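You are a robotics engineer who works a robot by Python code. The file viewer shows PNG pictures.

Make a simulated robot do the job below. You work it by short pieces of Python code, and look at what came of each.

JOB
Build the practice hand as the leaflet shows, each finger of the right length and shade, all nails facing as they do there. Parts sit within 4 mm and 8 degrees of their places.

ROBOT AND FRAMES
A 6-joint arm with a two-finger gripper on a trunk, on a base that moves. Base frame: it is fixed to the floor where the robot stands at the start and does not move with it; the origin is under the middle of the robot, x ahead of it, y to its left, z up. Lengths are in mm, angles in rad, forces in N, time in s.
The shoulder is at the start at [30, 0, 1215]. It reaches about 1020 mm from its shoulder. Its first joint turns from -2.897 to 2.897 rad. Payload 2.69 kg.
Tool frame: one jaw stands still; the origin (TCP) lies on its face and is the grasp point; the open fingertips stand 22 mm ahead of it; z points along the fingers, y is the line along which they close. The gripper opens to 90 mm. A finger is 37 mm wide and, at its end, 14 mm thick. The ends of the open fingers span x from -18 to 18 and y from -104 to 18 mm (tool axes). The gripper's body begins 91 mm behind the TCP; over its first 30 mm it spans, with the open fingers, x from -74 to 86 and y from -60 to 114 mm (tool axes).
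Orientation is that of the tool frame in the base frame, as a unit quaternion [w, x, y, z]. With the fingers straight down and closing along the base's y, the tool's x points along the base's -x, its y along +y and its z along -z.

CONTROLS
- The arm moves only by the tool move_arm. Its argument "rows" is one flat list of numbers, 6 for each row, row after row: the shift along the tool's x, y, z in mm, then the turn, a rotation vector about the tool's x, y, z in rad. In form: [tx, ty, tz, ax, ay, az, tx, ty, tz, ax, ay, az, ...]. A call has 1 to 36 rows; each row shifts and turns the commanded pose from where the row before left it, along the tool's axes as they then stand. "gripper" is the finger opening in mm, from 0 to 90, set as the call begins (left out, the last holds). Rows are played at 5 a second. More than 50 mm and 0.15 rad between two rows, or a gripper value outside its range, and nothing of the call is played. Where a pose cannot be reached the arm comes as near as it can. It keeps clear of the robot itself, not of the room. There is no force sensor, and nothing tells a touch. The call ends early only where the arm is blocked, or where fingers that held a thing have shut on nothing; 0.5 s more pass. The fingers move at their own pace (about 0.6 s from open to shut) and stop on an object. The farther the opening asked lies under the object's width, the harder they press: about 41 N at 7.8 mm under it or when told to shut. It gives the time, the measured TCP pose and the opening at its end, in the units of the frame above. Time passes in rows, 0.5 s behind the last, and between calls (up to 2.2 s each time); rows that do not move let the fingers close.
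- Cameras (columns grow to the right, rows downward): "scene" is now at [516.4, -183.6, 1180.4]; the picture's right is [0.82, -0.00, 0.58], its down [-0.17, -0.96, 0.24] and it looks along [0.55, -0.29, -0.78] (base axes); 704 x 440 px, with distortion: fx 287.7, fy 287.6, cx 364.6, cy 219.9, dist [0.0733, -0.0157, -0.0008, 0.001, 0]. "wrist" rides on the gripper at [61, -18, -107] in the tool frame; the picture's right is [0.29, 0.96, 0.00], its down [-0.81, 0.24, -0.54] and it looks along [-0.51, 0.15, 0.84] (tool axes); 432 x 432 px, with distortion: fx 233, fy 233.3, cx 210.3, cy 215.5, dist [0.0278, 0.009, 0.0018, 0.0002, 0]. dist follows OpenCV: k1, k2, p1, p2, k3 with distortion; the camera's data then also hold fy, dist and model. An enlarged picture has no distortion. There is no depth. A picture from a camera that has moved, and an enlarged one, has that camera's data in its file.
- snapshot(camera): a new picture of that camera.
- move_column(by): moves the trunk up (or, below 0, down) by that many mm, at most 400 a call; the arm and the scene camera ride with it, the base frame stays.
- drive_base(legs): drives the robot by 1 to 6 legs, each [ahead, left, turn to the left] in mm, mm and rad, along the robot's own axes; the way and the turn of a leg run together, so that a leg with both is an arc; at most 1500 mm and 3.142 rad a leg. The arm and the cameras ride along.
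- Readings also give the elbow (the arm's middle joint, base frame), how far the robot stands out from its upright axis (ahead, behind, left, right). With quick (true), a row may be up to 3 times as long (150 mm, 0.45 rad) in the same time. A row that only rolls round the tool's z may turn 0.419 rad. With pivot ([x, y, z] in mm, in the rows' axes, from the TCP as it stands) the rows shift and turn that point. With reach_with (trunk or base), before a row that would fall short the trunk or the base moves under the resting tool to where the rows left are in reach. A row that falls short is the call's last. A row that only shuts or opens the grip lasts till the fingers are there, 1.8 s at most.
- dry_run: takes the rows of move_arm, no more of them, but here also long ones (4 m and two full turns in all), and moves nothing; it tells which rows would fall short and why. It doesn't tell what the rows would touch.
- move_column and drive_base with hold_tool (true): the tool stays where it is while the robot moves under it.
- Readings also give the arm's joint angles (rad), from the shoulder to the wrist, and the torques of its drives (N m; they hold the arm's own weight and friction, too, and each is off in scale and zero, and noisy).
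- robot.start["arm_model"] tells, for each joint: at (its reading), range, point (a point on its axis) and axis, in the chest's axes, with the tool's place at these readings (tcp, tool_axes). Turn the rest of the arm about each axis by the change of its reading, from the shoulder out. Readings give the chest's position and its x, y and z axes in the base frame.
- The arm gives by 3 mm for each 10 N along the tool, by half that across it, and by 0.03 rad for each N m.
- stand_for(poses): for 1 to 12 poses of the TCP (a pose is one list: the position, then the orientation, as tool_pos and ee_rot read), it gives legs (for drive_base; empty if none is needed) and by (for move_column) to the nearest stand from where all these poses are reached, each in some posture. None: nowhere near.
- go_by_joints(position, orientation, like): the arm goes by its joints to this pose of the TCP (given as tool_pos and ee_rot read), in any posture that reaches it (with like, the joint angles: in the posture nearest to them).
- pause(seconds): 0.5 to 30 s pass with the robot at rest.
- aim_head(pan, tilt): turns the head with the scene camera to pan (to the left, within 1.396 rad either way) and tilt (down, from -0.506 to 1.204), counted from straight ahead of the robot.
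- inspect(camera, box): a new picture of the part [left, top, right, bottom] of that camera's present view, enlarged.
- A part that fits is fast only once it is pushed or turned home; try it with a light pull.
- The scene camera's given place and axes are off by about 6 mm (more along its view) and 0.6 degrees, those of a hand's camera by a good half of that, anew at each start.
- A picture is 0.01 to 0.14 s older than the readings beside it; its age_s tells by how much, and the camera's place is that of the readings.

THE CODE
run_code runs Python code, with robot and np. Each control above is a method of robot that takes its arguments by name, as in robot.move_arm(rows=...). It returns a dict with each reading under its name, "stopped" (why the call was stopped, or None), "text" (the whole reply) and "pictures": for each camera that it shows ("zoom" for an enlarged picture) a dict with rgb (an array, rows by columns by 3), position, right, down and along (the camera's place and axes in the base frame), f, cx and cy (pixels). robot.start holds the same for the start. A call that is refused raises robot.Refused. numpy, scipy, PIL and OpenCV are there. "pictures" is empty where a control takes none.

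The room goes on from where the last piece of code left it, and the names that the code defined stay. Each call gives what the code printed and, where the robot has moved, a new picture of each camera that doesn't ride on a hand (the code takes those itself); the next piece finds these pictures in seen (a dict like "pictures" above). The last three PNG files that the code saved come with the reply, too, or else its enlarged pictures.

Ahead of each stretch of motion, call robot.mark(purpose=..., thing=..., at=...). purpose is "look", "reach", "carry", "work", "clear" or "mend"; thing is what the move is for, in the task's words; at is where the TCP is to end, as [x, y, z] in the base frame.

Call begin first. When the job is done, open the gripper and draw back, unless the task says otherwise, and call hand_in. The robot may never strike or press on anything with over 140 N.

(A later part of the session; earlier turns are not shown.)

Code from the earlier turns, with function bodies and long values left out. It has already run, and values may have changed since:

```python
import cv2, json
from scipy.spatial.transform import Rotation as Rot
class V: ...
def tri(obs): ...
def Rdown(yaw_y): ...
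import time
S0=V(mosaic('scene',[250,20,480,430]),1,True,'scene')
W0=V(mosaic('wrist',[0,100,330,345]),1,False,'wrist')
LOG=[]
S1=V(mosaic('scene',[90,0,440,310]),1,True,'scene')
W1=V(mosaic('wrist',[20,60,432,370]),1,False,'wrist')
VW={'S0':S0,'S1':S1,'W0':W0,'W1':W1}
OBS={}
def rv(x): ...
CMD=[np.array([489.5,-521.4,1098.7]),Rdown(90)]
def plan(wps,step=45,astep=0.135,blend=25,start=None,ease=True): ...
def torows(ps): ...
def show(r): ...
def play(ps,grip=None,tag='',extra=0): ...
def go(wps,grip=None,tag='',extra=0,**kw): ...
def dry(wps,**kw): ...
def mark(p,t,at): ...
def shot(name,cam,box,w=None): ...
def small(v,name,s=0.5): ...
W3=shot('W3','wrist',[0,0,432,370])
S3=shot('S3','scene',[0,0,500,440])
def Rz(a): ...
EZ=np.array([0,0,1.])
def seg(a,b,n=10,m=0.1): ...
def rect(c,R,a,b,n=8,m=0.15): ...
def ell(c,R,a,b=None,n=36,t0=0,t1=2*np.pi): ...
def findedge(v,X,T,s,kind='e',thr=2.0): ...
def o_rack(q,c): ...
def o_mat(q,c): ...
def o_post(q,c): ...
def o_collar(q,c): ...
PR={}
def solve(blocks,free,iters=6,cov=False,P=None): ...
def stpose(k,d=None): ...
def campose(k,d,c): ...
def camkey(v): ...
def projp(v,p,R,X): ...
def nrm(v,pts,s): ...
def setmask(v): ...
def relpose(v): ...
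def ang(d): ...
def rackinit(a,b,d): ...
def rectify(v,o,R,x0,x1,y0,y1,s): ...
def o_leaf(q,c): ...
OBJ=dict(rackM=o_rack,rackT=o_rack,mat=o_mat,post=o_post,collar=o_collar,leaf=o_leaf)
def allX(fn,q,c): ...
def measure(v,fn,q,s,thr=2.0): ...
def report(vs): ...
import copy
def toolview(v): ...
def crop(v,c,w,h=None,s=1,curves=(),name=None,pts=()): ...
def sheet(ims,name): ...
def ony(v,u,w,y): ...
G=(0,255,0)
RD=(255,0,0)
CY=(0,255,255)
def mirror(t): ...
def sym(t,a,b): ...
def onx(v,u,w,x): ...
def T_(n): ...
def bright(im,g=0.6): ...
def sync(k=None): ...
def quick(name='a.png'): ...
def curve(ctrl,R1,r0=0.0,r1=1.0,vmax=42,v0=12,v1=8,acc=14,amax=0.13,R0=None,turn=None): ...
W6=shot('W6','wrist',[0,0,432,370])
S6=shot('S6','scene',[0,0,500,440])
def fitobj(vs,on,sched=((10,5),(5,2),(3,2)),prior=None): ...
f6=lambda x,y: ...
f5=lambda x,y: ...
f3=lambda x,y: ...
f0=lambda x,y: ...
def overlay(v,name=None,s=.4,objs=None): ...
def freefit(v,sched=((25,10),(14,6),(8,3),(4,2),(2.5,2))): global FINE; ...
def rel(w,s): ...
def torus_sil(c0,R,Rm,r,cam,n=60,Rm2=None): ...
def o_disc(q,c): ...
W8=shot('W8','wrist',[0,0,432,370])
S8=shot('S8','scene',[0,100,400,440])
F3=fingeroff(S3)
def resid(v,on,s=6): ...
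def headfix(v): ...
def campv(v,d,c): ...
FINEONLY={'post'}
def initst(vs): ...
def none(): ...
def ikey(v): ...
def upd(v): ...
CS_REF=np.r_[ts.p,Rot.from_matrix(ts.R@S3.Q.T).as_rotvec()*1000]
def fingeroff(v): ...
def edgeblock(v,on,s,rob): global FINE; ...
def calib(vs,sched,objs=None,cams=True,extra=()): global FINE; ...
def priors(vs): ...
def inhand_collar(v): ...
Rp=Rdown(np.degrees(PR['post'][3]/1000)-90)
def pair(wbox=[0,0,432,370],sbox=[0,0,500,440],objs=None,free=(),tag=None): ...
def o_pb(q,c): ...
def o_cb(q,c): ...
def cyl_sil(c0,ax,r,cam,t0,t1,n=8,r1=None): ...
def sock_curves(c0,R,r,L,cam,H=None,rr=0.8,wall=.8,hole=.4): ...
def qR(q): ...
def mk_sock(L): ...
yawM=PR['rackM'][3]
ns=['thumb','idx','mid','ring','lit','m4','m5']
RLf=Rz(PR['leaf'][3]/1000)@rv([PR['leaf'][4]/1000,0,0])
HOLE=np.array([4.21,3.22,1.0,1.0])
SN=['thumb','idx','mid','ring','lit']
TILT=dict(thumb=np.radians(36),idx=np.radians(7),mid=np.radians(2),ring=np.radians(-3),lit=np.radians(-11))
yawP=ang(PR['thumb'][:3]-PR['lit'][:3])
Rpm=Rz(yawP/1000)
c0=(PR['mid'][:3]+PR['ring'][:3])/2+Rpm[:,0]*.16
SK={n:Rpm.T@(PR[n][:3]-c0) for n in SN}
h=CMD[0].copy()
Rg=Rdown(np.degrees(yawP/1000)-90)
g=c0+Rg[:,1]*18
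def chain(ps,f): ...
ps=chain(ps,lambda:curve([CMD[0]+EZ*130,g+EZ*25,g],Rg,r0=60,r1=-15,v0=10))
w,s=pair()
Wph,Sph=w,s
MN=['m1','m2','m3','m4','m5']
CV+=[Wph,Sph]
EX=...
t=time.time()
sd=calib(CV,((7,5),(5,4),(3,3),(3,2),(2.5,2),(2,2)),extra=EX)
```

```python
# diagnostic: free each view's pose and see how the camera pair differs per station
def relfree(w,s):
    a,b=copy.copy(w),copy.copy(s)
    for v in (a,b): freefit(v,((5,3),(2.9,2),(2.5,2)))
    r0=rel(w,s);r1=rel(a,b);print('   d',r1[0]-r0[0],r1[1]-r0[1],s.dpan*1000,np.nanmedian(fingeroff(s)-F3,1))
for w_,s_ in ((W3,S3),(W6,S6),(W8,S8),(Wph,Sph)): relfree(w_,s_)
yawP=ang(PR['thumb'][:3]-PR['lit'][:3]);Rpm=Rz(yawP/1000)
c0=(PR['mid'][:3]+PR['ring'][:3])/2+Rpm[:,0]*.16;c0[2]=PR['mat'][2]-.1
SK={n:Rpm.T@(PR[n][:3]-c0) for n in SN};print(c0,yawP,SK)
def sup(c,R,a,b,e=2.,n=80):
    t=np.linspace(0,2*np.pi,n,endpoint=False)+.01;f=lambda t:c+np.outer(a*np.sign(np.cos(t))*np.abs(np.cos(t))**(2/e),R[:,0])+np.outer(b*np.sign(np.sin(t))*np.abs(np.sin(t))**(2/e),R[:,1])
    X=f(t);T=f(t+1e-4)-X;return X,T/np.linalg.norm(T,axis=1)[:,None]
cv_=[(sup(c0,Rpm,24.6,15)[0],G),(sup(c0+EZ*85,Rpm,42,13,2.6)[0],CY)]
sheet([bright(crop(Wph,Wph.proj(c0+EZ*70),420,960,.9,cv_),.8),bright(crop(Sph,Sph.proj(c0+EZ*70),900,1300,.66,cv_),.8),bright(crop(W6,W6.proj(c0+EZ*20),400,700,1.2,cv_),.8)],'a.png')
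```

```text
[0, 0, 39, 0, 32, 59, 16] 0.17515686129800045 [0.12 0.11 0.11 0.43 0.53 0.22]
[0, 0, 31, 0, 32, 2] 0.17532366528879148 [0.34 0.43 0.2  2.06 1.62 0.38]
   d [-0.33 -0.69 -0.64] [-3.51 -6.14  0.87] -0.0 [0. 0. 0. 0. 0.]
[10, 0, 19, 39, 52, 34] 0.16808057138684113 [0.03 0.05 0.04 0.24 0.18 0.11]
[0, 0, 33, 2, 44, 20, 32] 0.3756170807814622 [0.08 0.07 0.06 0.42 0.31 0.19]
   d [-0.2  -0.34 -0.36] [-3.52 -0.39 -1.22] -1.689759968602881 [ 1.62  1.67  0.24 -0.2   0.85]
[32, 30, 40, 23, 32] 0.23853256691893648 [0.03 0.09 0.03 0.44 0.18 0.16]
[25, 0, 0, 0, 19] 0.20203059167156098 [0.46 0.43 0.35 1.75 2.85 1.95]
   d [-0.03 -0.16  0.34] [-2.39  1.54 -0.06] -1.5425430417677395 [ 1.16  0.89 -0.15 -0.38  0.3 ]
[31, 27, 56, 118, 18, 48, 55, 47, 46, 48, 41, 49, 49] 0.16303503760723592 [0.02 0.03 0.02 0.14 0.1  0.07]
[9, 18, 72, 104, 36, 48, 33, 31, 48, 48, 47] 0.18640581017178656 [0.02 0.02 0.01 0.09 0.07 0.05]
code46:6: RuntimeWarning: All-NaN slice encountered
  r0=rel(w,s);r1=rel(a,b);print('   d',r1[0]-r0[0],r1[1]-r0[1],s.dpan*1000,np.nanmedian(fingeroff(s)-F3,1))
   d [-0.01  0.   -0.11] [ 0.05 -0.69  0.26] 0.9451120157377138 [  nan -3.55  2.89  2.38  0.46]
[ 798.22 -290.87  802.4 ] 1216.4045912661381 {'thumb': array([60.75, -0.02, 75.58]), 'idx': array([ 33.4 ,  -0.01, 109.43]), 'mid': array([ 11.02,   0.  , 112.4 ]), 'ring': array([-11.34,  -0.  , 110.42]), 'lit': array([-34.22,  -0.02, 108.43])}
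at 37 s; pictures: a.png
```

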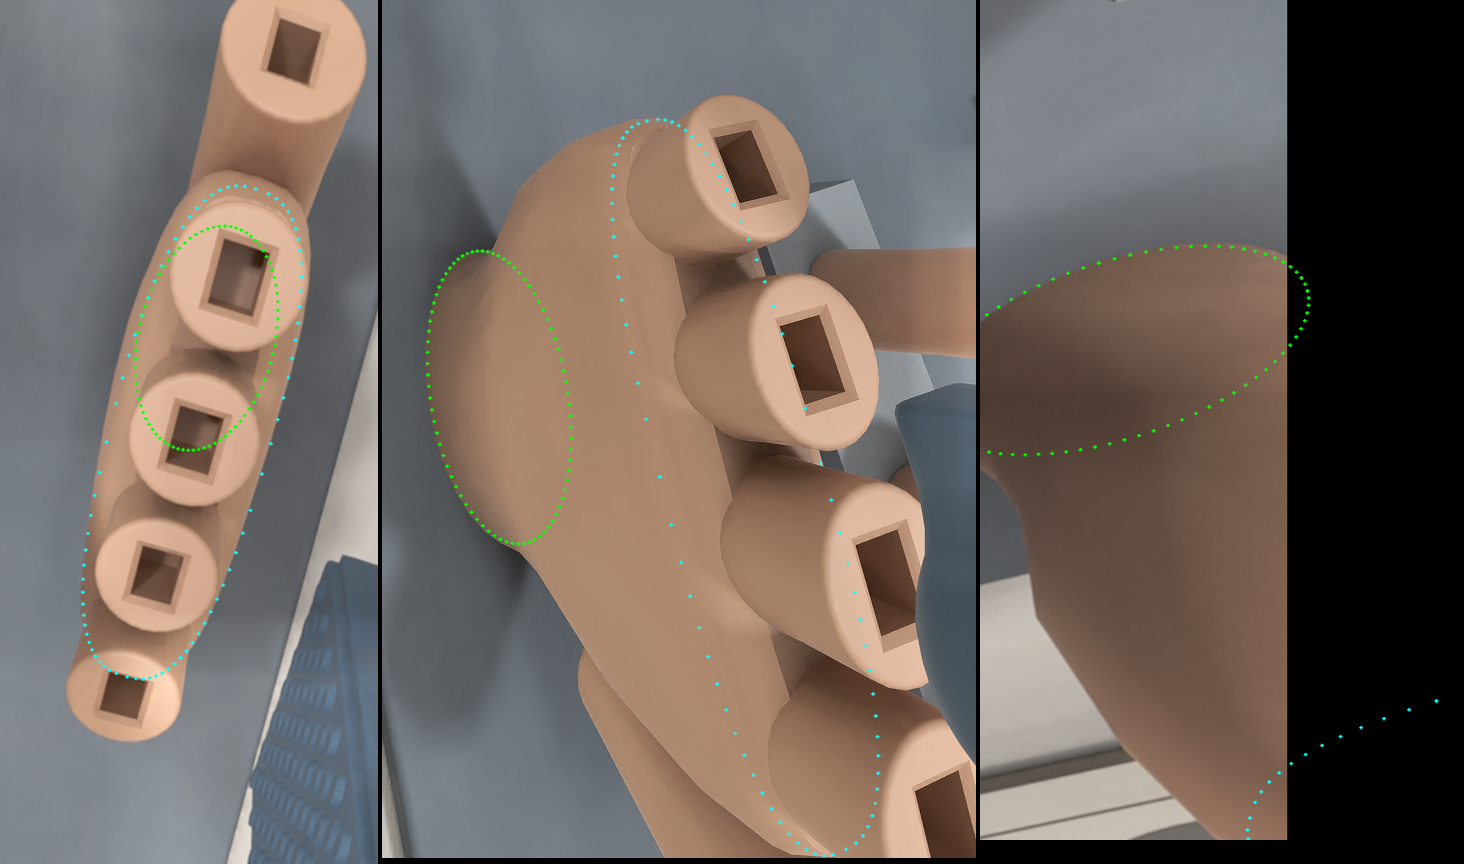

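```python
def refview(v):
    t=copy.copy(v);t.p=CS_REF[:3].copy();t.R=rv(CS_REF[3:]/1000)@v.Q;t.mask=None
    if hasattr(v,'K0'): t.f,t.cx,t.cy=v.K0
    return t
t=refview(S3)
PL=[((846,826,27),(872,815.5,28)),((885,814.5,26),(975,823,5)),((845,840,26),(856,885,22)),((859,900,20),(859,925,15)),((855,950,5),(857,985,3)),((860,1000,2),(872,1025,0)),((880,1036,0),(915,1075,0))]
XX=[];TT=[]
for a,b in PL:
    X,T=seg(t.onz(a[0]*2.5,a[1]*2.5,a[2]),t.onz(b[0]*2.5,b[1]*2.5,b[2]),10,.05)
    ok,m,n=findedge(t,X,T,6,thr=2.5)
    XX+=[t.onz(*m[i],X[i,2]) for i in np.where(ok)[0]];TT+=list(T[ok])
FXX=np.array(XX);FTT=np.array(TT);print(len(FXX))
def headrot(cp,cR,h):
    A=np.array([9,0,-175.]);D=rv([0,h[0]/1000,0]);B=np.array([3,90,-165.]);E=rv(np.array([.868,0,.497])*h[1]/1000)
    return A+D@(B+E@(cp-B)-A),D@E@cR
def headfix(v):
    v.dpan=0.;v.dh=None
    if v.cam=='scene' and v.k>2:
        t=refview(v);cp=t.p.copy();cR=t.R@v.Q.T
        def setp(h): t.p,R=headrot(cp,cR,h);t.R=R@v.Q
        best=None
        for h0 in [(a,b) for a in (-8,-4,0,4,8) for b in (-4,0,4)]:
            P={'h':np.array(h0,float)}
            for s,rob in ((8,3),(4,1.5),(2,1)):
                setp(P['h']);ok,m,n=findedge(t,FXX,FTT,s,thr=1.5)
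                def fn(h): setp(h);return ((t.proj(FXX)-m)*n).sum(1)[ok]/.4
                solve([(['h'],fn,rob)],['h'],3,P=P)
            sc=(np.abs(fn(P['h']))<1.2).sum()
            if best is None or sc>best[0]: best=(sc,P['h'])
        v.dh=best[1];v.hsc=best[0]
def campv(v,d,c):
    p,R=stpose(v.k,d);cp=c[:3];cR=rv(c[3:]/1000)
    if getattr(v,'dh',None) is not None: cp,cR=headrot(cp,cR,v.dh)
    return p+R@cp,R@cR
def toolview(v):
    t=copy.copy(v);c=PR[camkey(v)];cp=c[:3].copy();cR=rv(c[3:]/1000)
    if getattr(v,'dh',None) is not None: cp,cR=headrot(cp,cR,v.dh)
    t.p=cp;t.R=cR@v.Q;return t
for n,v in VW.items():
    if v.cam=='scene' and v.k>2: headfix(v);print(n,v.dh,v.hsc)
sd=calib(CV,((9,6),(7,5),(5,4),(4,4),(3,3),(3,2),(2.5,2),(2,2)),extra=EX);report(CV)
for k in ['iw','is','cw','cs','post','post2','mat','rackM','rackT']+SN+MN: print(k,PR[k])
```

```text
56
S3 [ 0. -0.] 56
S6 [-0.4  -0.04] 53
S8 [-0.23 -0.08] 53
S_12 [-0.41 -0.04] 54
S_13 [-0.39 -0.04] 54
S_14 [-0.41 -0.04] 54
S_15 [-0.4  -0.02] 56
S_16 [-0.4  -0.03] 56
S_20 [-0.41 -0.05] 54
S_23 [-0.4  -0.03] 55
S_25 [0.87 0.74] 44
s 0 [-0.67 -0.68 -0.01 -0.35 -0.73 -0.22] rackM 60 0.05; rackT 61 0.08; mat 72 0.09; post 48 0.05; collar 32 0.09; leaf 190 0.03; disc 37 0.21; thumb 48 0.12; idx 48 0.09; mid 48 0.13; ring 49 0.12; lit 48 0.12; m1 48 0.18; m2 49 0.15; m3 48 0.13; m4 48 0.17; m5 49 0.14
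w 0 [-0.67 -0.68 -0.01 -0.35 -0.73 -0.22] rackM 28 0.15; rackT 16 0.15; mat 37 0.42; post 42 0.20; leaf 103 0.13; disc 40 0.14; thumb 46 0.23; idx 48 0.24; mid 49 0.26; ring 48 0.22; lit 49 0.28; m4 47 0.24; m5 48 0.25
s 1 [-0.08  0.97 -0.73 -0.7   0.52 -0.02] rackM 7 0.15; mat 64 0.14; post 48 0.04; collar 32 0.04; leaf 106 0.05; disc 47 0.13; lit 48 0.16; ring 34 0.15
w 1 [-0.08  0.97 -0.73 -0.7   0.52 -0.02] rackM 41 0.18; rackT 48 0.09; mat 94 0.73; collar 32 0.38; leaf 112 0.13; m1 49 0.20; m2 47 0.21; m3 48 0.18; m4 48 0.23
s 2 [-0.  0.  0. -0.  0.  0.] mat 55 0.10; post 48 0.05; collar 32 0.04; leaf 180 0.05; disc 47 0.13
s 4 [-1.   -0.19  0.08 -0.25  2.02  0.27] mat 31 0.29; collar 32 0.21; leaf 2 0.61
w 4 [-1.   -0.19  0.08 -0.25  2.02  0.27] mat 39 0.16; collar 32 0.24; leaf 59 0.12; disc 16 0.22
w 7 [ 0.65  0.07  0.77 -1.11  0.26  0.9 ] rackM 10 0.14; mat 20 0.53; post 39 0.14; leaf 52 0.11; disc 34 0.16
s 7 [ 0.65  0.07  0.77 -1.11  0.26  0.9 ] mat 33 0.46; post 2 0.18; leaf 44 0.20; disc 20 0.20; collar2 32 0.15
w 8 [ 0.05 -0.21 -0.18  0.93 -1.31 -1.14] mat 32 0.38; post 48 0.06; leaf 40 0.08; disc 23 0.29; collar2 32 0.24
s 8 [ 0.05 -0.21 -0.18  0.93 -1.31 -1.14] mat 25 0.57; collar2 19 0.06
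w 25 [ 0.09 -0.39  0.58  0.29 -2.27  0.47] rackM 31 0.11; rackT 27 0.12; mat 56 0.43; leaf 118 0.11; disc2 18 0.13; thumb 48 0.15; idx 55 0.08; mid 46 0.19; ring 45 0.15; lit 48 0.19; m3 41 0.15; m4 48 0.19; m5 49 0.14
s 25 [ 0.09 -0.39  0.58  0.29 -2.27  0.47] rackM 9 0.15; rackT 17 0.07; mat 72 0.35; leaf 104 0.13; disc2 36 0.16; post2 48 0.11; idx 33 0.17; mid 31 0.42; ring 48 0.34; lit 48 0.27; m5 47 0.28
iw [-0.27 -0.14 -0.43]
is [-0.35 -0.33 -0.04]
cw [  63.74  -21.53 -108.68 -485.45 -361.6  1239.66]
cs [  -41.27    88.96   -79.98   774.31   507.52 -2902.52]
post [ 650.92 -440.66  864.97 2250.47    8.49    4.52    1.5     1.52]
post2 [ 650.72 -440.7   864.96 2248.66    8.47    4.53    1.51    1.51]
mat [ 681.59 -352.68  802.39 1278.16  288.22  129.09]
rackM [ 750.81 -191.69  821.13 1278.33   99.43   13.93]
rackT [ 665.1  -165.87  821.11 1278.53   99.46   13.92]
thumb [ 819.2  -234.18  877.95 1217.66  625.31    0.26   10.91]
idx [ 809.71 -259.84  911.82 1219.4   114.44    0.69    9.31]
mid [ 801.94 -280.82  914.79 1220.06   31.09    3.24    9.38]
ring [ 794.18 -301.79  912.8  1220.04  -52.94    2.75    9.39]
lit [ 786.26 -323.25  910.81 1219.87 -191.21    0.02    9.4 ]
m1 [ 773.85 -115.44  860.9  1280.77    1.14   -0.31    8.74]
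m2 [ 762.3  -153.55  847.04 1279.88    0.83   -1.11    8.75]
m3 [ 750.81 -191.67  861.   1282.42    0.84    0.97    8.78]
m4 [ 739.32 -229.77  847.19 1280.07    0.39   -0.35   10.23]
m5 [ 727.85 -267.86  872.96 1282.98    0.45    1.22    8.82]
at 37 s; pictures: none, as the robot has not moved
```

```python
EX+=[(['rackM'],lambda q:np.array([(q[4]-100)/.01]),0),(['iw'],lambda i:i/.2,0),(['is'],lambda i:i/.2,0)]
sd=calib(CV,((3,3),(2.5,2),(2,2)),extra=EX)
for k in ['cw','cs','post2','mat','rackM','rackT']+SN+MN: print(k,PR[k])
tw=toolview(W0);print('fixed',sym(tw,(1308,416),(1222,650))[0],sym(tw,(1350,815),(1214,1110))[0],tri([(tw,(1390,430)),(mirror(toolview(S3)),(843*2.5,830*2.5))]))
t6=toolview(W6);print('housing',[onx(t6,420,1750,x) for x in (15,22,30)],'tip',sym(t6,f6(437,222),f6(383,486))[0])
yawP=ang(PR['thumb'][:3]-PR['lit'][:3]);Rpm=Rz(yawP/1000)
c0=(PR['mid'][:3]+PR['ring'][:3])/2+Rpm[:,0]*.16;c0[2]=PR['rackM'][2]-19
SK={n:Rpm.T@(PR[n][:3]-c0) for n in SN};print(c0,yawP,SK)
ims=[]
for v in (S0,W0):
    a=rectify(v,c0,np.array([Rpm[:,0],EZ,EZ]).T,-55,55,-15,120,6).copy()
    for z in range(0,120,10): cv2.line(a,(0,(120-z)*6),(25,(120-z)*6),G,1);cv2.putText(a,str(z),(28,(120-z)*6+4),0,.4,G)
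    for x in range(-50,51,10): cv2.line(a,((x+55)*6,790),((x+55)*6,810),G,1)
    ims.append(bright(a,.8))
sheet(ims,'a.png')
```

```text
cw [  64.55  -21.33 -108.68 -485.86 -361.67 1239.33]
cs [  -40.86    89.65   -79.87   774.85   507.3  -2902.65]
post2 [ 650.76 -440.23  863.94 2248.98    8.5     4.54    1.52    1.51]
mat [ 681.74 -351.8   801.08 1278.44  289.48  129.65]
rackM [ 751.22 -190.01  819.91 1278.56   99.99   13.98]
rackT [ 665.11 -164.2   819.88 1278.85   99.91   13.98]
thumb [ 819.88 -232.77  877.03 1218.1   623.11    0.06   10.95]
idx [ 810.35 -258.55  911.03 1219.09  110.67    1.25    9.35]
mid [ 802.56 -279.62  914.   1220.12   30.56    3.14    9.42]
ring [ 794.77 -300.68  912.01 1219.69  -53.17    2.76    9.43]
lit [ 786.83 -322.22  910.01 1219.67 -190.28    0.27    9.44]
m1 [ 774.3  -113.52  859.89 1281.06    0.82   -0.61    8.78]
m2 [ 762.72 -151.8   845.95 1280.12    0.53   -1.38    8.79]
m3 [ 751.19 -190.11  859.98 1282.62    0.66    1.38    8.82]
m4 [ 739.66 -228.37  846.1  1280.34    0.29   -0.31   10.27]
m5 [ 728.16 -266.62  871.98 1283.24    0.93    1.86    8.85]
fixed [14.92  0.92 29.57] [ 14.53   0.96 -37.82] (array([15.75,  9.32, 27.25]), array([0.96, 0.96]))
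housing [array([ 15.  , -37.87, -74.67]), array([ 22.  , -35.53, -79.48]), array([ 30.  , -32.86, -84.97])] tip [ 10.79 -29.97  21.05]
[ 798.72 -290.    800.91] 1216.8890435653811 {'thumb': array([61.01, -0.01, 76.12]), 'idx': array([ 33.53,  -0.01, 110.12]), 'mid': array([ 11.07,  -0.  , 113.09]), 'ring': array([-11.39,   0.  , 111.11]), 'lit': array([-34.35,  -0.01, 109.1 ])}
at 37 s; pictures: a.png
```

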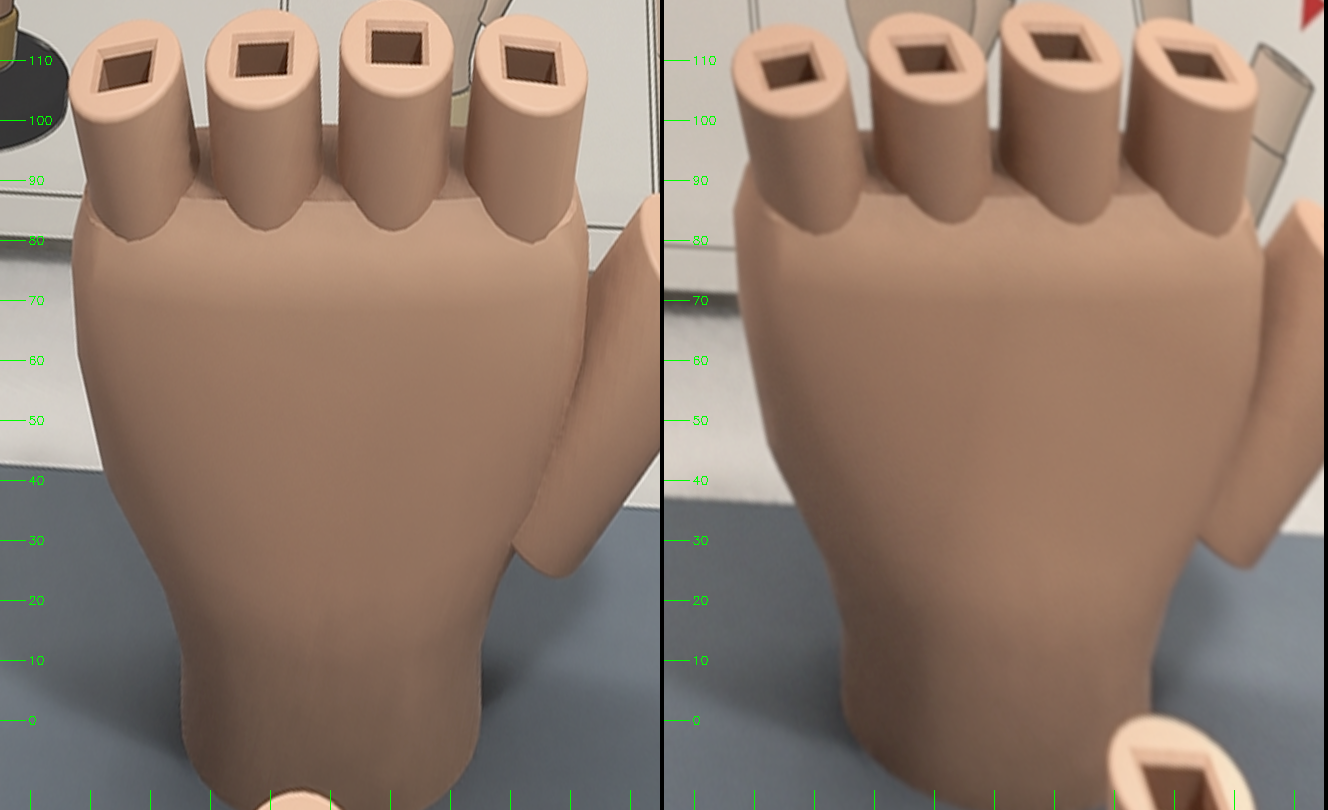

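```python
PADY=0.95;TIPZ=28.7
STATIC=['rackM','rackT','mat','leaf','disc2']
sync(Wph.k)
Rg=Rdown(np.degrees(yawP/1000)-90);g=c0+Rg[:,1]*(15.2-PADY);g[2]=c0[2]+75
mark('reach','palm',g)
play(curve([g+Rg[:,1]*4+EZ*60,g+Rg[:,1]*4+EZ*10,g+Rg[:,1]*1.8],Rg,v1=5,vmax=30),grip=42,tag='at palm')
w=shot('Wa','wrist',[110,40,300,350]);upd(w)
def palm_curves(p,R,c,names=SN):
    out=[]
    for n in names: out+=sock_curves(p+R@SK[n],R@rv([0,TILT[n],0]),PR[n][6],14 if n=='thumb' else 10,c,wall=1.5)
    return out
def fitpose(views,cfn,p,R,sched=((25,12),(14,6),(7,3),(3,1.5),(2.5,1.5)),prior=(3,3,3,50,50,50),thr=3,extra=()):
    P={'d':np.zeros(6)};pose=lambda d:(p+d[:3],rv(d[3:]/1000)@R)
    for s,rob in sched:
        B=[(['d'],lambda d:d/np.array(prior),0)]+[(['d'],lambda d,f=f:f(*pose(d)),0) for f in extra];fs=[]
        for v in views:
            cf=cfn[v.cam] if isinstance(cfn,dict) else cfn
            f=lambda q,c,cf=cf:cf(*pose(q),c)
            ok,m,n,sg=measure(v,f,P['d'],s,thr)
            fn=lambda d,v=v,f=f,ok=ok,m=m,n=n,sg=sg:((v.proj(allX(f,d,v.p)[ok])-m)*n).sum(1)/sg
            B.append((['d'],fn,rob));fs.append((fn,sg))
        sd=solve(B,['d'],5,P=P)
    print('fit',[(len(sg),round(float(np.median(np.abs(fn(P['d'])*sg))),2)) for fn,sg in fs if len(sg)],'d',P['d'],'sd',sd['d'])
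    return pose(P['d'])
def intool(p,R,k=None):
    tp,tR=stpose(len(LOG)-1 if k is None else k);return tR.T@(p-tp),tR.T@R
RT=np.diag([1,-1,-1.])
def desc(p,R): return p,Rot.from_matrix(R@RT).as_rotvec()*1000
t=toolview(w);hp,hR=fitpose([t],palm_curves,*intool(c0,Rpm));print(desc(hp,hR))
crop(t,t.proj([15,-16,-20]),1000,1750,.5,[(np.vstack([o[0] for o in palm_curves(hp,hR,t.p)]),G)],'a.png');
```

```text
sync: true-cmd [ 0.31 -1.6  -0.91] [-1.98  1.28 -3.25]
t 38.2 pos [813.4, -295.3, 875.6] err(tool) [ 0.11 -0.44  0.31] mrad [ 1.64  1.14 -2.93] w 42.1 stop None 
  tq [0.75, -34.65, 1.58, -10.58, 0.02, 0.16, -0.28] q [0.059, 1.344, 0.0, 0.742, 0.002, 1.051, 1.862] trunk [-283.0, 257.0]
fit [(221, 0.43)] d [ 1.47 -0.43 -0.31  1.48 -0.43  0.34] sd [0.02 0.04 0.01 0.37 0.19 0.17]
(array([  1.31, -15.92,  74.41]), array([-0.16, -1.58,  3.26]))
at 38 s; pictures: scene, a.png
```

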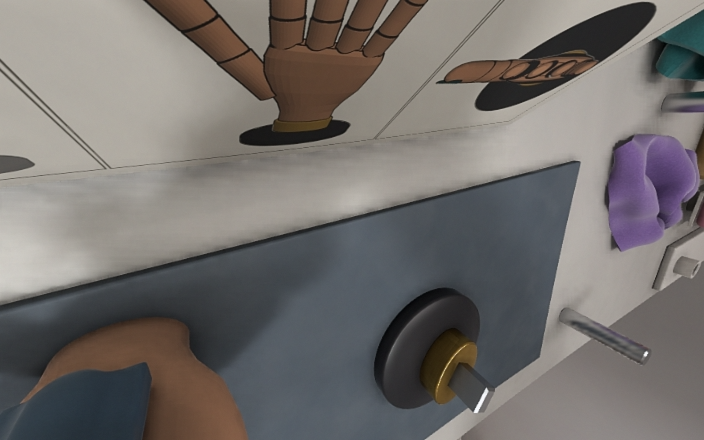

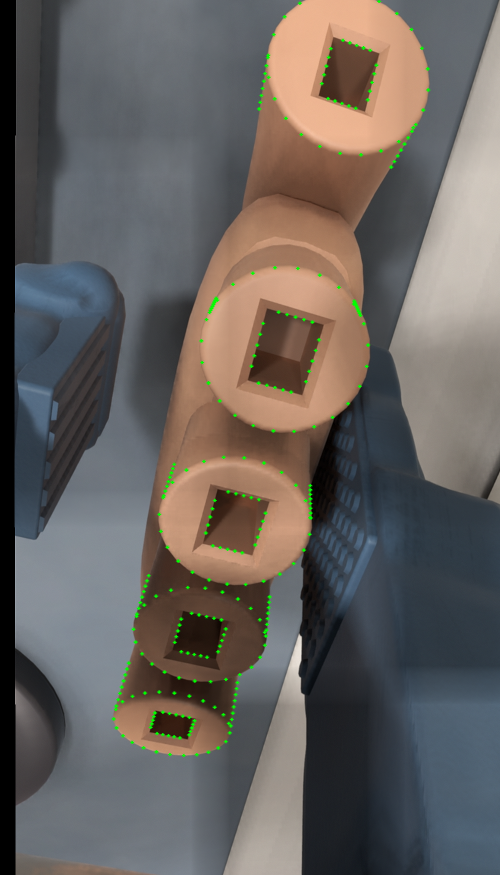

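```python
w,s=pair(objs=STATIC+['post2']);Wpg,Spg=w,s
print('world-based',desc(*intool(c0,Rpm)))
def bottom_curves(p,R,c):
    X,T=ell(p,R,WB[0],WB[1],90);N=np.cross(T,R[:,2]);d=c-X;d/=np.linalg.norm(d,axis=1)[:,None]
    return [(X,T,'e',np.where((d*N).sum(1)>.12,.7,99))]
WB=np.array([24.8,15.0])
def o_wb(q,c):
    X,T=ell(c0+Rpm@np.array([q[0],q[1],0]),Rpm,q[2],q[3],90);N=np.cross(T,EZ);d=c-X;d/=np.linalg.norm(d,axis=1)[:,None]
    return [(X,T,'e',np.where((d*N).sum(1)>.12,.7,99))]
OBJ['wb']=o_wb;PR['wb']=np.array([0,0,24.8,15]);fitobj([S0,W0,S1,Sph,Spg,W6],'wb',((6,3),(4,2),(3,1)));print(PR['wb']);WB=PR['wb'][2:]
r=play([],grip=0,extra=2,tag='grip palm')
mark('carry','palm',[662,-431,915])
play(curve([CMD[0]+EZ*25],Rg,v0=3,vmax=10),tag='lift palm')
w=shot('Wa','wrist',[110,40,300,350]);upd(w);s=shot('Sa','scene',[0,280,280,440]);upd(s)
t,u=toolview(w),toolview(s)
hp,hR=fitpose([t],palm_curves,hp+[0,1.2,0],hR,((40,20),(25,12),(14,6),(7,3),(3,1.5),(2.5,1.5)));print(desc(hp,hR))
sheet([crop(t,t.proj([15,-16,-20]),1000,1750,.4,[(np.vstack([o[0] for o in palm_curves(hp,hR,t.p)]),G)]),crop(u,u.proj(hp),900,1100,.63,[(bottom_curves(hp,hR,u.p)[0][0],G)])],'a.png')
```

```text
w 26 [-0.17 -1.57 -0.27 -0.01 -1.72  0.58] rackM 18 0.24; mat 14 0.31; leaf 49 0.30; disc2 13 0.21
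s 26 [-0.17 -1.57 -0.27 -0.01 -1.72  0.58] mat 19 1.42; leaf 52 0.18; disc2 26 0.47; post2 41 0.24
world-based (array([  1.34, -15.98,  74.42]), array([-0.03, -1.73,  3.51]))
[ 0.26 -0.17 24.56 15.24]
t 39.9 pos [813.8, -295.5, 876.1] err(tool) [ 0.06  0.   -0.19] mrad [4.43 0.65 1.5 ] w 27.5 stop None 
  tq [1.62, -35.77, 1.49, -10.86, 0.04, 0.21, -0.35] q [0.059, 1.347, 0.0, 0.731, 0.003, 1.061, 1.866] trunk [-283.0, 257.0]
t 40.9 pos [815.1, -294.4, 900.2] err(tool) [1.55 0.84 0.71] mrad [4.43 0.65 1.5 ] w 27.5 stop None 
  tq [0.91, -35.37, 1.25, -10.87, -0.04, 0.13, -0.27] q [0.059, 1.3, 0.0, 0.761, 0.003, 1.079, 1.868] trunk [-283.0, 257.0]
fit [(189, 0.41)] d [-1.18 -1.61 -0.96 36.31 -0.65 -4.73] sd [0.02 0.04 0.01 0.4  0.2  0.19]
(array([  0.13, -16.32,  73.45]), array([36.14, -2.29, -1.5 ]))
at 41 s; pictures: scene, a.png
```

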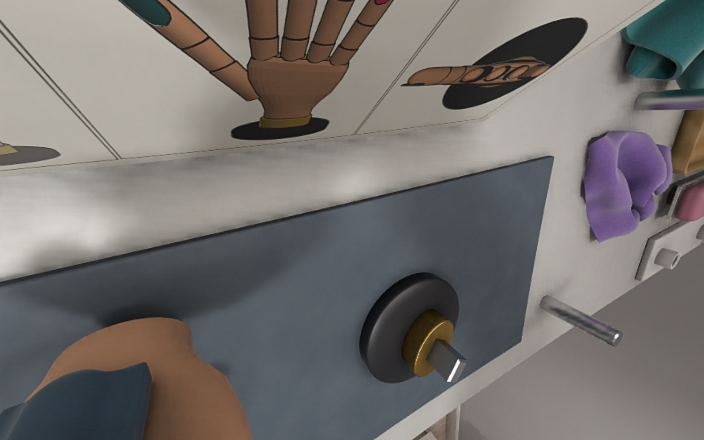

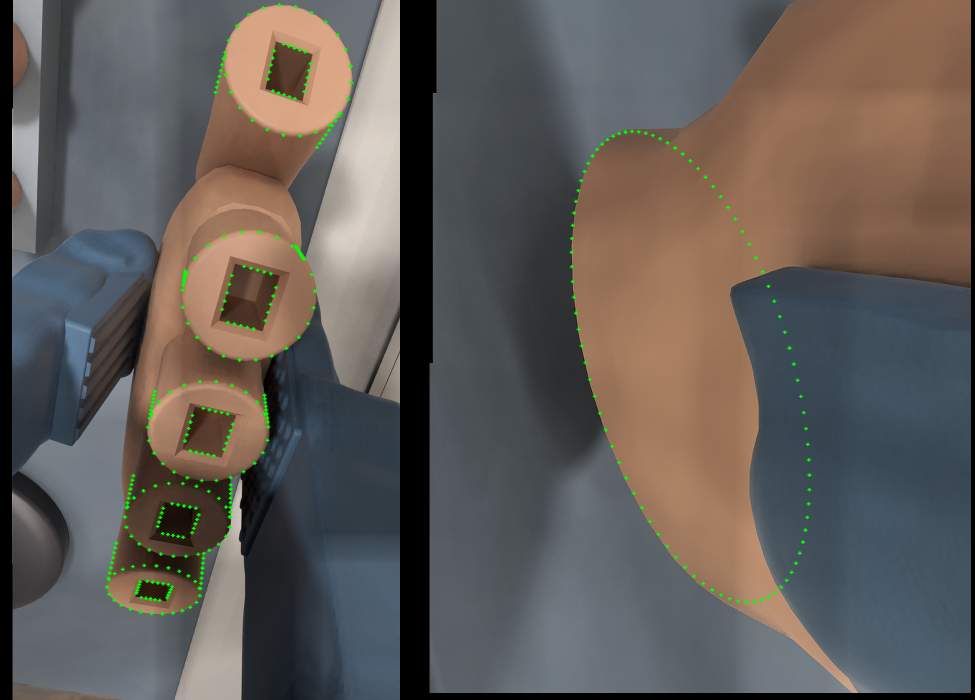

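```python
def toolfor(P,R,hp,hR):
    tR=R@hR.T;return P-tR@hp,tR
pp=PR['post2'][:3].copy();Rpost=Rz(PR['post2'][3]/1000);HO=np.array([.15,0,0])
h,Rh=toolfor(pp+EZ*8-Rpost@HO,Rpost,hp,hR)
ps=curve([CMD[0]+EZ*85,h+EZ*28,h],Rh,r0=25,r1=-20,vmax=34,acc=9,v0=8,v1=6)
mark('carry','palm',h-EZ*33)
play(ps,tag='palm over post')
w,s=pair()
t,u=toolview(w),toolview(s)
hp,hR=fitpose([t],palm_curves,hp,hR);print(desc(hp,hR))
def world(hp,hR,k=None):
    tp,tR=stpose(len(LOG)-1 if k is None else k);return tp+tR@hp,tR@hR
P,R=world(hp,hR);print('palm in post frame',Rpost.T@(P-pp),Rot.from_matrix(Rpost.T@R).as_rotvec()*1000)
sheet([crop(w,w.proj(pp),1100,1500,.45,[(allX(o_disc,PR['disc2'],w.p),RD)]),crop(s,s.proj(pp-EZ*20),1200,1500,.45,[(bottom_curves(P,R,s.p)[0][0],G),(allX(o_disc,PR['disc2'],s.p),RD),(rect(pp-EZ*25,Rpost,10,6,12,0)[0],CY)])],'a.png')
```

```text
t 44.6 pos [661.3, -430.2, 945.7] err(tool) [1.67 0.83 0.27] mrad [4.74 1.53 6.38] w 27.5 stop None 
  tq [1.29, -30.54, 1.39, -9.1, 0.0, -0.05, -0.33] q [0.304, 0.888, 0.0, 1.524, 0.045, 0.71, 0.562] trunk [-283.0, 257.0]
w 29 [ 0.15 -1.99  0.44  2.43 -0.57  1.26] rackM 17 0.12; mat 23 0.69; leaf 84 0.13; disc2 27 0.40
s 29 [ 0.15 -1.99  0.44  2.43 -0.57  1.26] mat 38 0.49; leaf 56 0.12; disc2 33 0.55
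fit [(196, 0.4)] d [0.02 0.   0.05 0.37 0.79 0.57] sd [0.02 0.04 0.01 0.41 0.2  0.19]
(array([  0.15, -16.32,  73.5 ]), array([36.51, -1.49, -0.95]))
palm in post frame [0.22 0.49 8.19] [ 3.16 -4.11 -5.58]
at 45 s; pictures: scene, a.png
```

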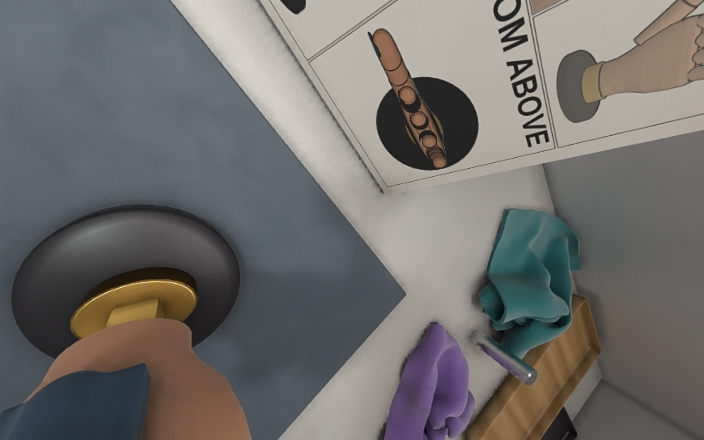

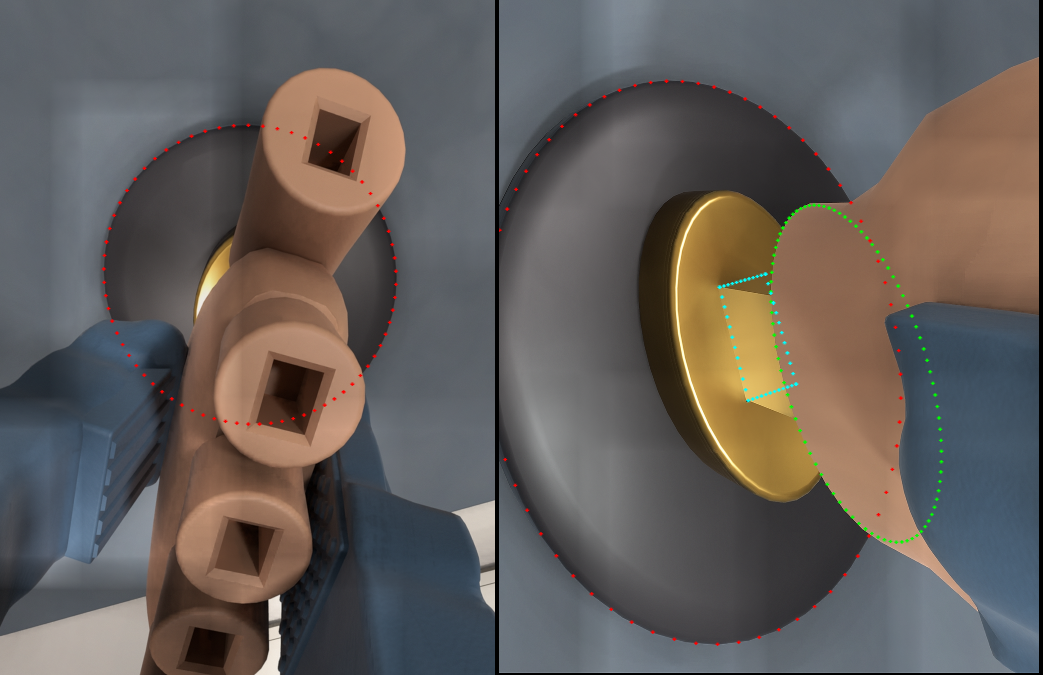

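```python
sync()
h,Rh=toolfor(pp-Rpost@HO,Rpost,hp,hR)
r=play(curve([h+EZ*4,h+EZ*1,h-EZ*7],Rh,r1=.4,vmax=5,v0=4,v1=4),tag='palm started')
assert r['tool_pos'][2]-CMD[0][2]<2.5
mark('work','palm',h-EZ*25)
r=play(curve([h-EZ*32],Rh,vmax=7,v0=5,v1=3,acc=3),tag='palm pressed')
w,s=pair()
t,u=toolview(w),toolview(s)
hp,hR=fitpose([t],palm_curves,hp,hR);print(desc(hp,hR))
P,R=world(hp,hR);print('palm in post frame',Rpost.T@(P-pp),Rot.from_matrix(Rpost.T@R).as_rotvec()*1000)
sheet([crop(s,s.proj(pp-EZ*25),1100,1400,.45,[(bottom_curves(P,R,s.p)[0][0],G),(allX(o_disc,PR['disc2'],s.p),RD)])],'a.png')
```

```text
sync: true-cmd [ 0.04 -0.28 -0.21] [2.78 3.11 5.16]
t 45.7 pos [662.4, -431.4, 930.6] err(tool) [-0.    0.96  0.43] mrad [ 3.39 -1.1  -3.87] w 27.5 stop None 
  tq [1.79, -30.45, 1.35, -9.22, 0.0, -0.29, -0.26] q [0.3, 0.915, 0.0, 1.518, 0.044, 0.686, 0.557] trunk [-283.0, 257.0]
t 46.9 pos [662.5, -431.3, 910.2] err(tool) [ 0.02  1.27 -4.17] mrad [ 3.47 -5.61 -2.15] w 27.5 stop None 
  tq [1.15, -25.55, 1.41, -7.9, -0.18, -0.75, -0.25] q [0.3, 0.955, 0.0, 1.508, 0.042, 0.656, 0.559] trunk [-283.0, 257.0]
w 31 [-0.19 -0.49  0.85  1.48  0.64  1.17] rackM 12 0.21; mat 17 0.58; leaf 56 0.16; disc2 27 0.63
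s 31 [-0.19 -0.49  0.85  1.48  0.64  1.17] mat 33 0.51; leaf 49 0.21; disc2 13 0.53
fit [(198, 0.42)] d [ 0.43 -0.16  0.1   2.77  7.85  1.52] sd [0.02 0.04 0.01 0.41 0.2  0.19]
(array([  0.58, -16.48,  73.6 ]), array([39.28,  6.38,  0.43]))
palm in post frame [ -0.32  -0.28 -27.  ] [ 5.82 -3.77  1.87]
at 47 s; pictures: scene, a.png
```

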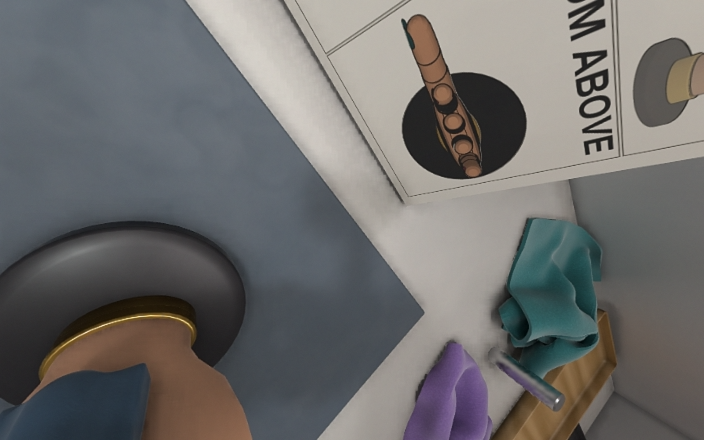

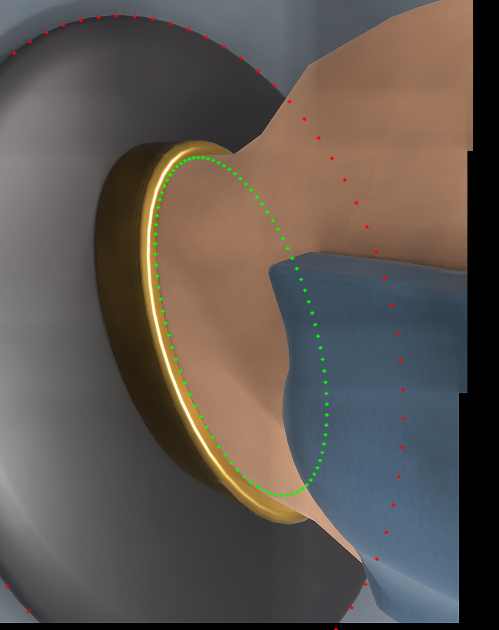

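```python
def o_cb2(q,c):
    R=Rpost;c0_=q[:3];a,b,H,rr=27.6,18.95,q[3],1.66
    X,T,far=torus_sil(c0_-EZ*rr,R,a-rr,rr,c,60,b-rr)
    X2,T2,far2=torus_sil(c0_-EZ*(H-rr),R,a-rr,rr,c,60,b-rr)
    return [(X,T,'e',np.where(far,.5,99)),(X2,T2,'e',np.where(far2,99,.5))]
OBJ['cb2']=o_cb2
for vs in ([Sph,Spg],[VW['S_29']],[VW['S_31']]):
    for z0 in (-25,-27):
        PR['cb2']=np.r_[pp+EZ*z0,20.7];fitobj(vs,'cb2',((8,3),(4,2),(3,1)),prior=[.2,.2,3,.1]);print(Rpost.T@(PR['cb2'][:3]-pp),PR['cb2'][3],[len(v.meas['cb2'][0]) for v in vs])
ims=[]
for v,w_ in ((Spg,520),(VW['S_29'],800),(VW['S_31'],1000)):
    ims.append(crop(v,v.proj(pp-EZ*28),w_,w_*1.15,520/w_,[(ell(pp-EZ*26.66,Rpost,27.6,18.95,70)[0],G),(rect(pp-EZ*25,Rpost,10,6,4,0)[0],CY),(ell(pp-EZ*44.3,Rpost,27.6,18.95,70)[0],RD)]))
sheet(ims,'a.png')
```

```text
[  0.13   0.33 -26.01] 20.684991261814876 [51, 51]
[  0.13   0.33 -26.01] 20.685125839065087 [51, 51]
[  0.01   0.04 -25.07] 20.53899407388395 [40]
[ -0.08   0.25 -26.17] 20.65967761215414 [38]
[ -0.18  -0.19 -24.74] 20.67333425638371 [35]
[ -0.14   0.18 -25.97] 20.674675512895444 [32]
at 47 s; pictures: a.png
```

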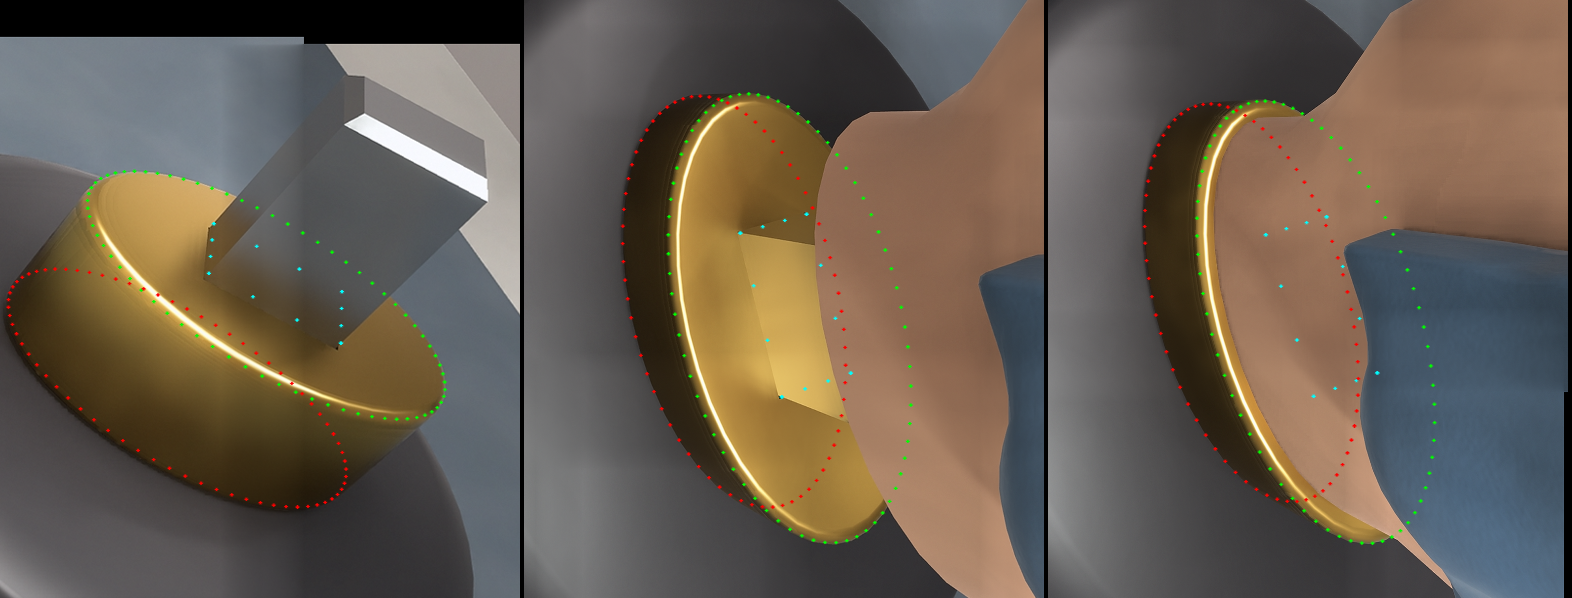

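```python
h=CMD[0]+EZ*5;Rh=CMD[1]
r=play([(h-EZ*10,Rh),(h-EZ*14,Rh)],tag='palm pressed')
r=play([(h-EZ*6,Rh),(h+EZ*1,Rh),(h+EZ*3.5,Rh)],tag='palm pull')
w,s=pair(objs=['rackM','rackT','mat','leaf'])
t,u=toolview(w),toolview(s)
hp,hR=fitpose([t],palm_curves,hp,hR);print(desc(hp,hR))
P,R=world(hp,hR);print('palm in post frame',Rpost.T@(P-pp),Rot.from_matrix(Rpost.T@R).as_rotvec()*1000)
OBJ['disc3']=o_disc;PR['disc3']=PR['disc2'].copy();fitobj([w,s],'disc3',((14,6),(8,3),(3,1.5)),prior=[2,2,3,.01,.01]);print('stand moved',PR['disc3']-PR['disc2'])
sheet([crop(s,s.proj(pp-EZ*25),1100,1400,.45,[(allX(o_disc,PR['disc2'],s.p),RD)])],'a.png')
```

```text
t 47.6 pos [662.5, -431.2, 910.0] err(tool) [  0.11   1.66 -12.96] mrad [ 3.47 -5.61 -2.15] w 27.5 stop None 
  tq [1.34, -13.36, 0.92, -3.19, -0.1, -1.12, -0.38] q [0.3, 0.962, 0.0, 1.497, 0.038, 0.661, 0.562] trunk [-283.0, 257.0]
t 48.7 pos [663.1, -431.1, 913.9] err(tool) [-0.21  1.69  0.65] mrad [ 2.52 -2.9  -3.91] w 27.5 stop None 
  tq [0.7, -31.36, 1.29, -8.79, -0.09, -0.1, -0.24] q [0.302, 0.944, 0.0, 1.517, 0.045, 0.658, 0.555] trunk [-283.0, 257.0]
w 33 [-1.   -0.97 -0.04  0.23 -0.89 -1.49] rackM 13 0.10; mat 18 0.61; leaf 59 0.13
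s 33 [-1.   -0.97 -0.04  0.23 -0.89 -1.49] mat 33 0.30; leaf 50 0.16
fit [(199, 0.41)] d [ 0.08 -0.08  0.02  1.73  1.08 -0.54] sd [0.02 0.04 0.01 0.41 0.2  0.18]
(array([  0.66, -16.56,  73.62]), array([41.01,  7.45, -0.12]))
palm in post frame [ -0.26   0.04 -24.23] [ 6.19 -5.53  1.64]
stand moved [ 0.26  0.03 -0.15  0.    0.  ]
at 49 s; pictures: scene, a.png
```

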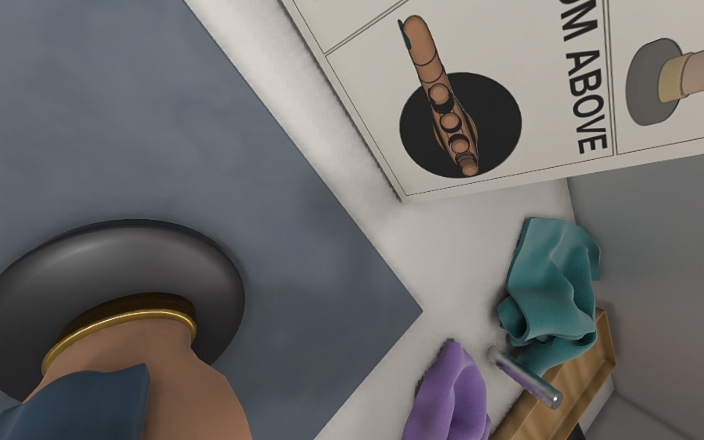

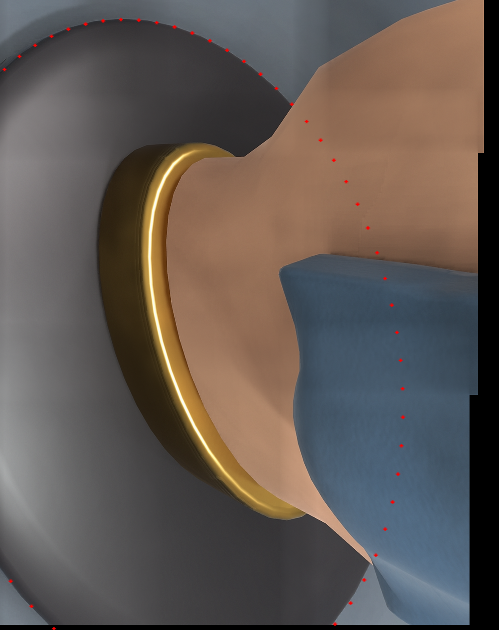

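```python
BOX=[((-19,19),(0,19),(-10,29)),((-22,22),(0,36),(-86,-10)),((-19,19),(-62,-15),(-10,28)),((-30,30),(-85,-25),(-86,-10)),((-76,92),(-62,116),(-240,-84)),((-98,30),(45,140),(-230,-55))]
def caps(a,b,r):
    a=np.array(a,float);b=np.array(b,float);n=int(np.linalg.norm(b-a)/4)+2
    return np.c_[a+(b-a)*np.linspace(0,1,n)[:,None],np.full(n,r)]
OB={}
def palm_ob(P,R):
    o=[caps(P+R@SK[n]-R@rv([0,TILT[n],0])[:,2]*40,P+R@SK[n]-R@rv([0,TILT[n],0])[:,2]*7,9.5) for n in SN]
    return np.vstack(o+[caps(P+R@[x,0,20],P+R@[x,0,78],14) for x in (-28,-14,0,14,28)])
for n in MN: OB[n]=caps(np.r_[PR[n][:2],820],PR[n][:3]-EZ*6,PR[n][6])
RrT=Rz(PR['rackT'][3]/1000);TN=['yellow','teal','pink','purple','red']
TB={n:PR['rackT'][:3]+RrT[:,0]*(80-40*i) for i,n in enumerate(TN)}
for n in TN: OB[n]=caps(TB[n],TB[n]+EZ*38,10)
RLf=Rz(PR['leaf'][3]/1000)@rv([PR['leaf'][4]/1000,0,0])
OB['leaf']=np.array([np.r_[PR['leaf'][:3]+RLf@[x,y,0],0] for x in np.arange(-410,11,15) for y in np.arange(0,295,10)])
def clear(ps,held=None,skip=()):
    out={};prev=(CMD[0],CMD[1]);bx=BOX+([((-10,10),(-20,0),(0,held))] if held else [])
    for i,(q,Q) in enumerate(ps):
        for f in (.33,.66,1):
            p=prev[0]+(q-prev[0])*f;R=prev[1]@rv(f*Rot.from_matrix(prev[1].T@Q).as_rotvec())
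            for n,o in OB.items():
                if n in skip: continue
                X=(o[:,:3]-p)@R
                for j,b in enumerate(bx):
                    b=np.array(b);d=(np.linalg.norm(np.maximum(np.maximum(b[:,0]-X,X-b[:,1]),0),axis=1)-o[:,3]).min()
                    if d<out.get(n,(25,))[0]: out[n]=(round(float(d),1),i,j)
        prev=(q,Q)
    print(len(ps),'rows; clearances',out);return out
h=CMD[0]-EZ*3.5;Rh=CMD[1]
mark('work','palm',h)
play([(h-EZ*2,Rh),(h-EZ*5,Rh),(h-EZ*0.3,Rh)],tag='palm seated')
PALM=[pp-EZ*27,Rpost.copy()];OB['palm']=palm_ob(*PALM)
RrM=Rz(PR['rackM'][3]/1000);Rpick=Rdown(np.degrees(PR['rackM'][3]/1000)-90)
def grasp_pose(base,r,zb,R):   # zb: tool z of the part's lower face
    return base+R[:,1]*(r-PADY-.2)+EZ*zb
base=np.r_[PR['m4'][:2],PR['rackM'][2]];g=grasp_pose(base,10.25,32.7,Rpick);hv=g+EZ*28+Rpick[:,1]*3
y=Rh[:,1];ps=[(CMD[0]+y*.5,Rh),(CMD[0]+y*2.5+EZ*1,Rh),(CMD[0]+y*3+EZ*5,Rh)]
ps=chain(ps,lambda:curve([CMD[0]+EZ*115,CMD[0]+EZ*125+(hv-CMD[0])*[.35,.35,0],hv+EZ*90,hv],Rpick,r0=85,r1=-40,v0=10))
clear(ps)
mark('clear','palm',CMD[0]+EZ*90)
```

```text
t 49.5 pos [662.0, -430.9, 911.2] err(tool) [ 0.64  1.   -0.47] mrad [ 3.46 -5.57 -3.96] w 27.5 stop None 
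  tq [2.22, -30.19, 1.91, -8.51, -0.08, -0.17, -0.32] q [0.3, 0.951, 0.0, 1.511, 0.044, 0.654, 0.557] trunk [-283.0, 257.0]
17 rows; clearances {'palm': (-14.0, 0, 2), 'm5': (11.9, 15, 2), 'm3': (12.3, 16, 2), 'm4': (2.6, 16, 2)}
at 50 s; pictures: scene
```

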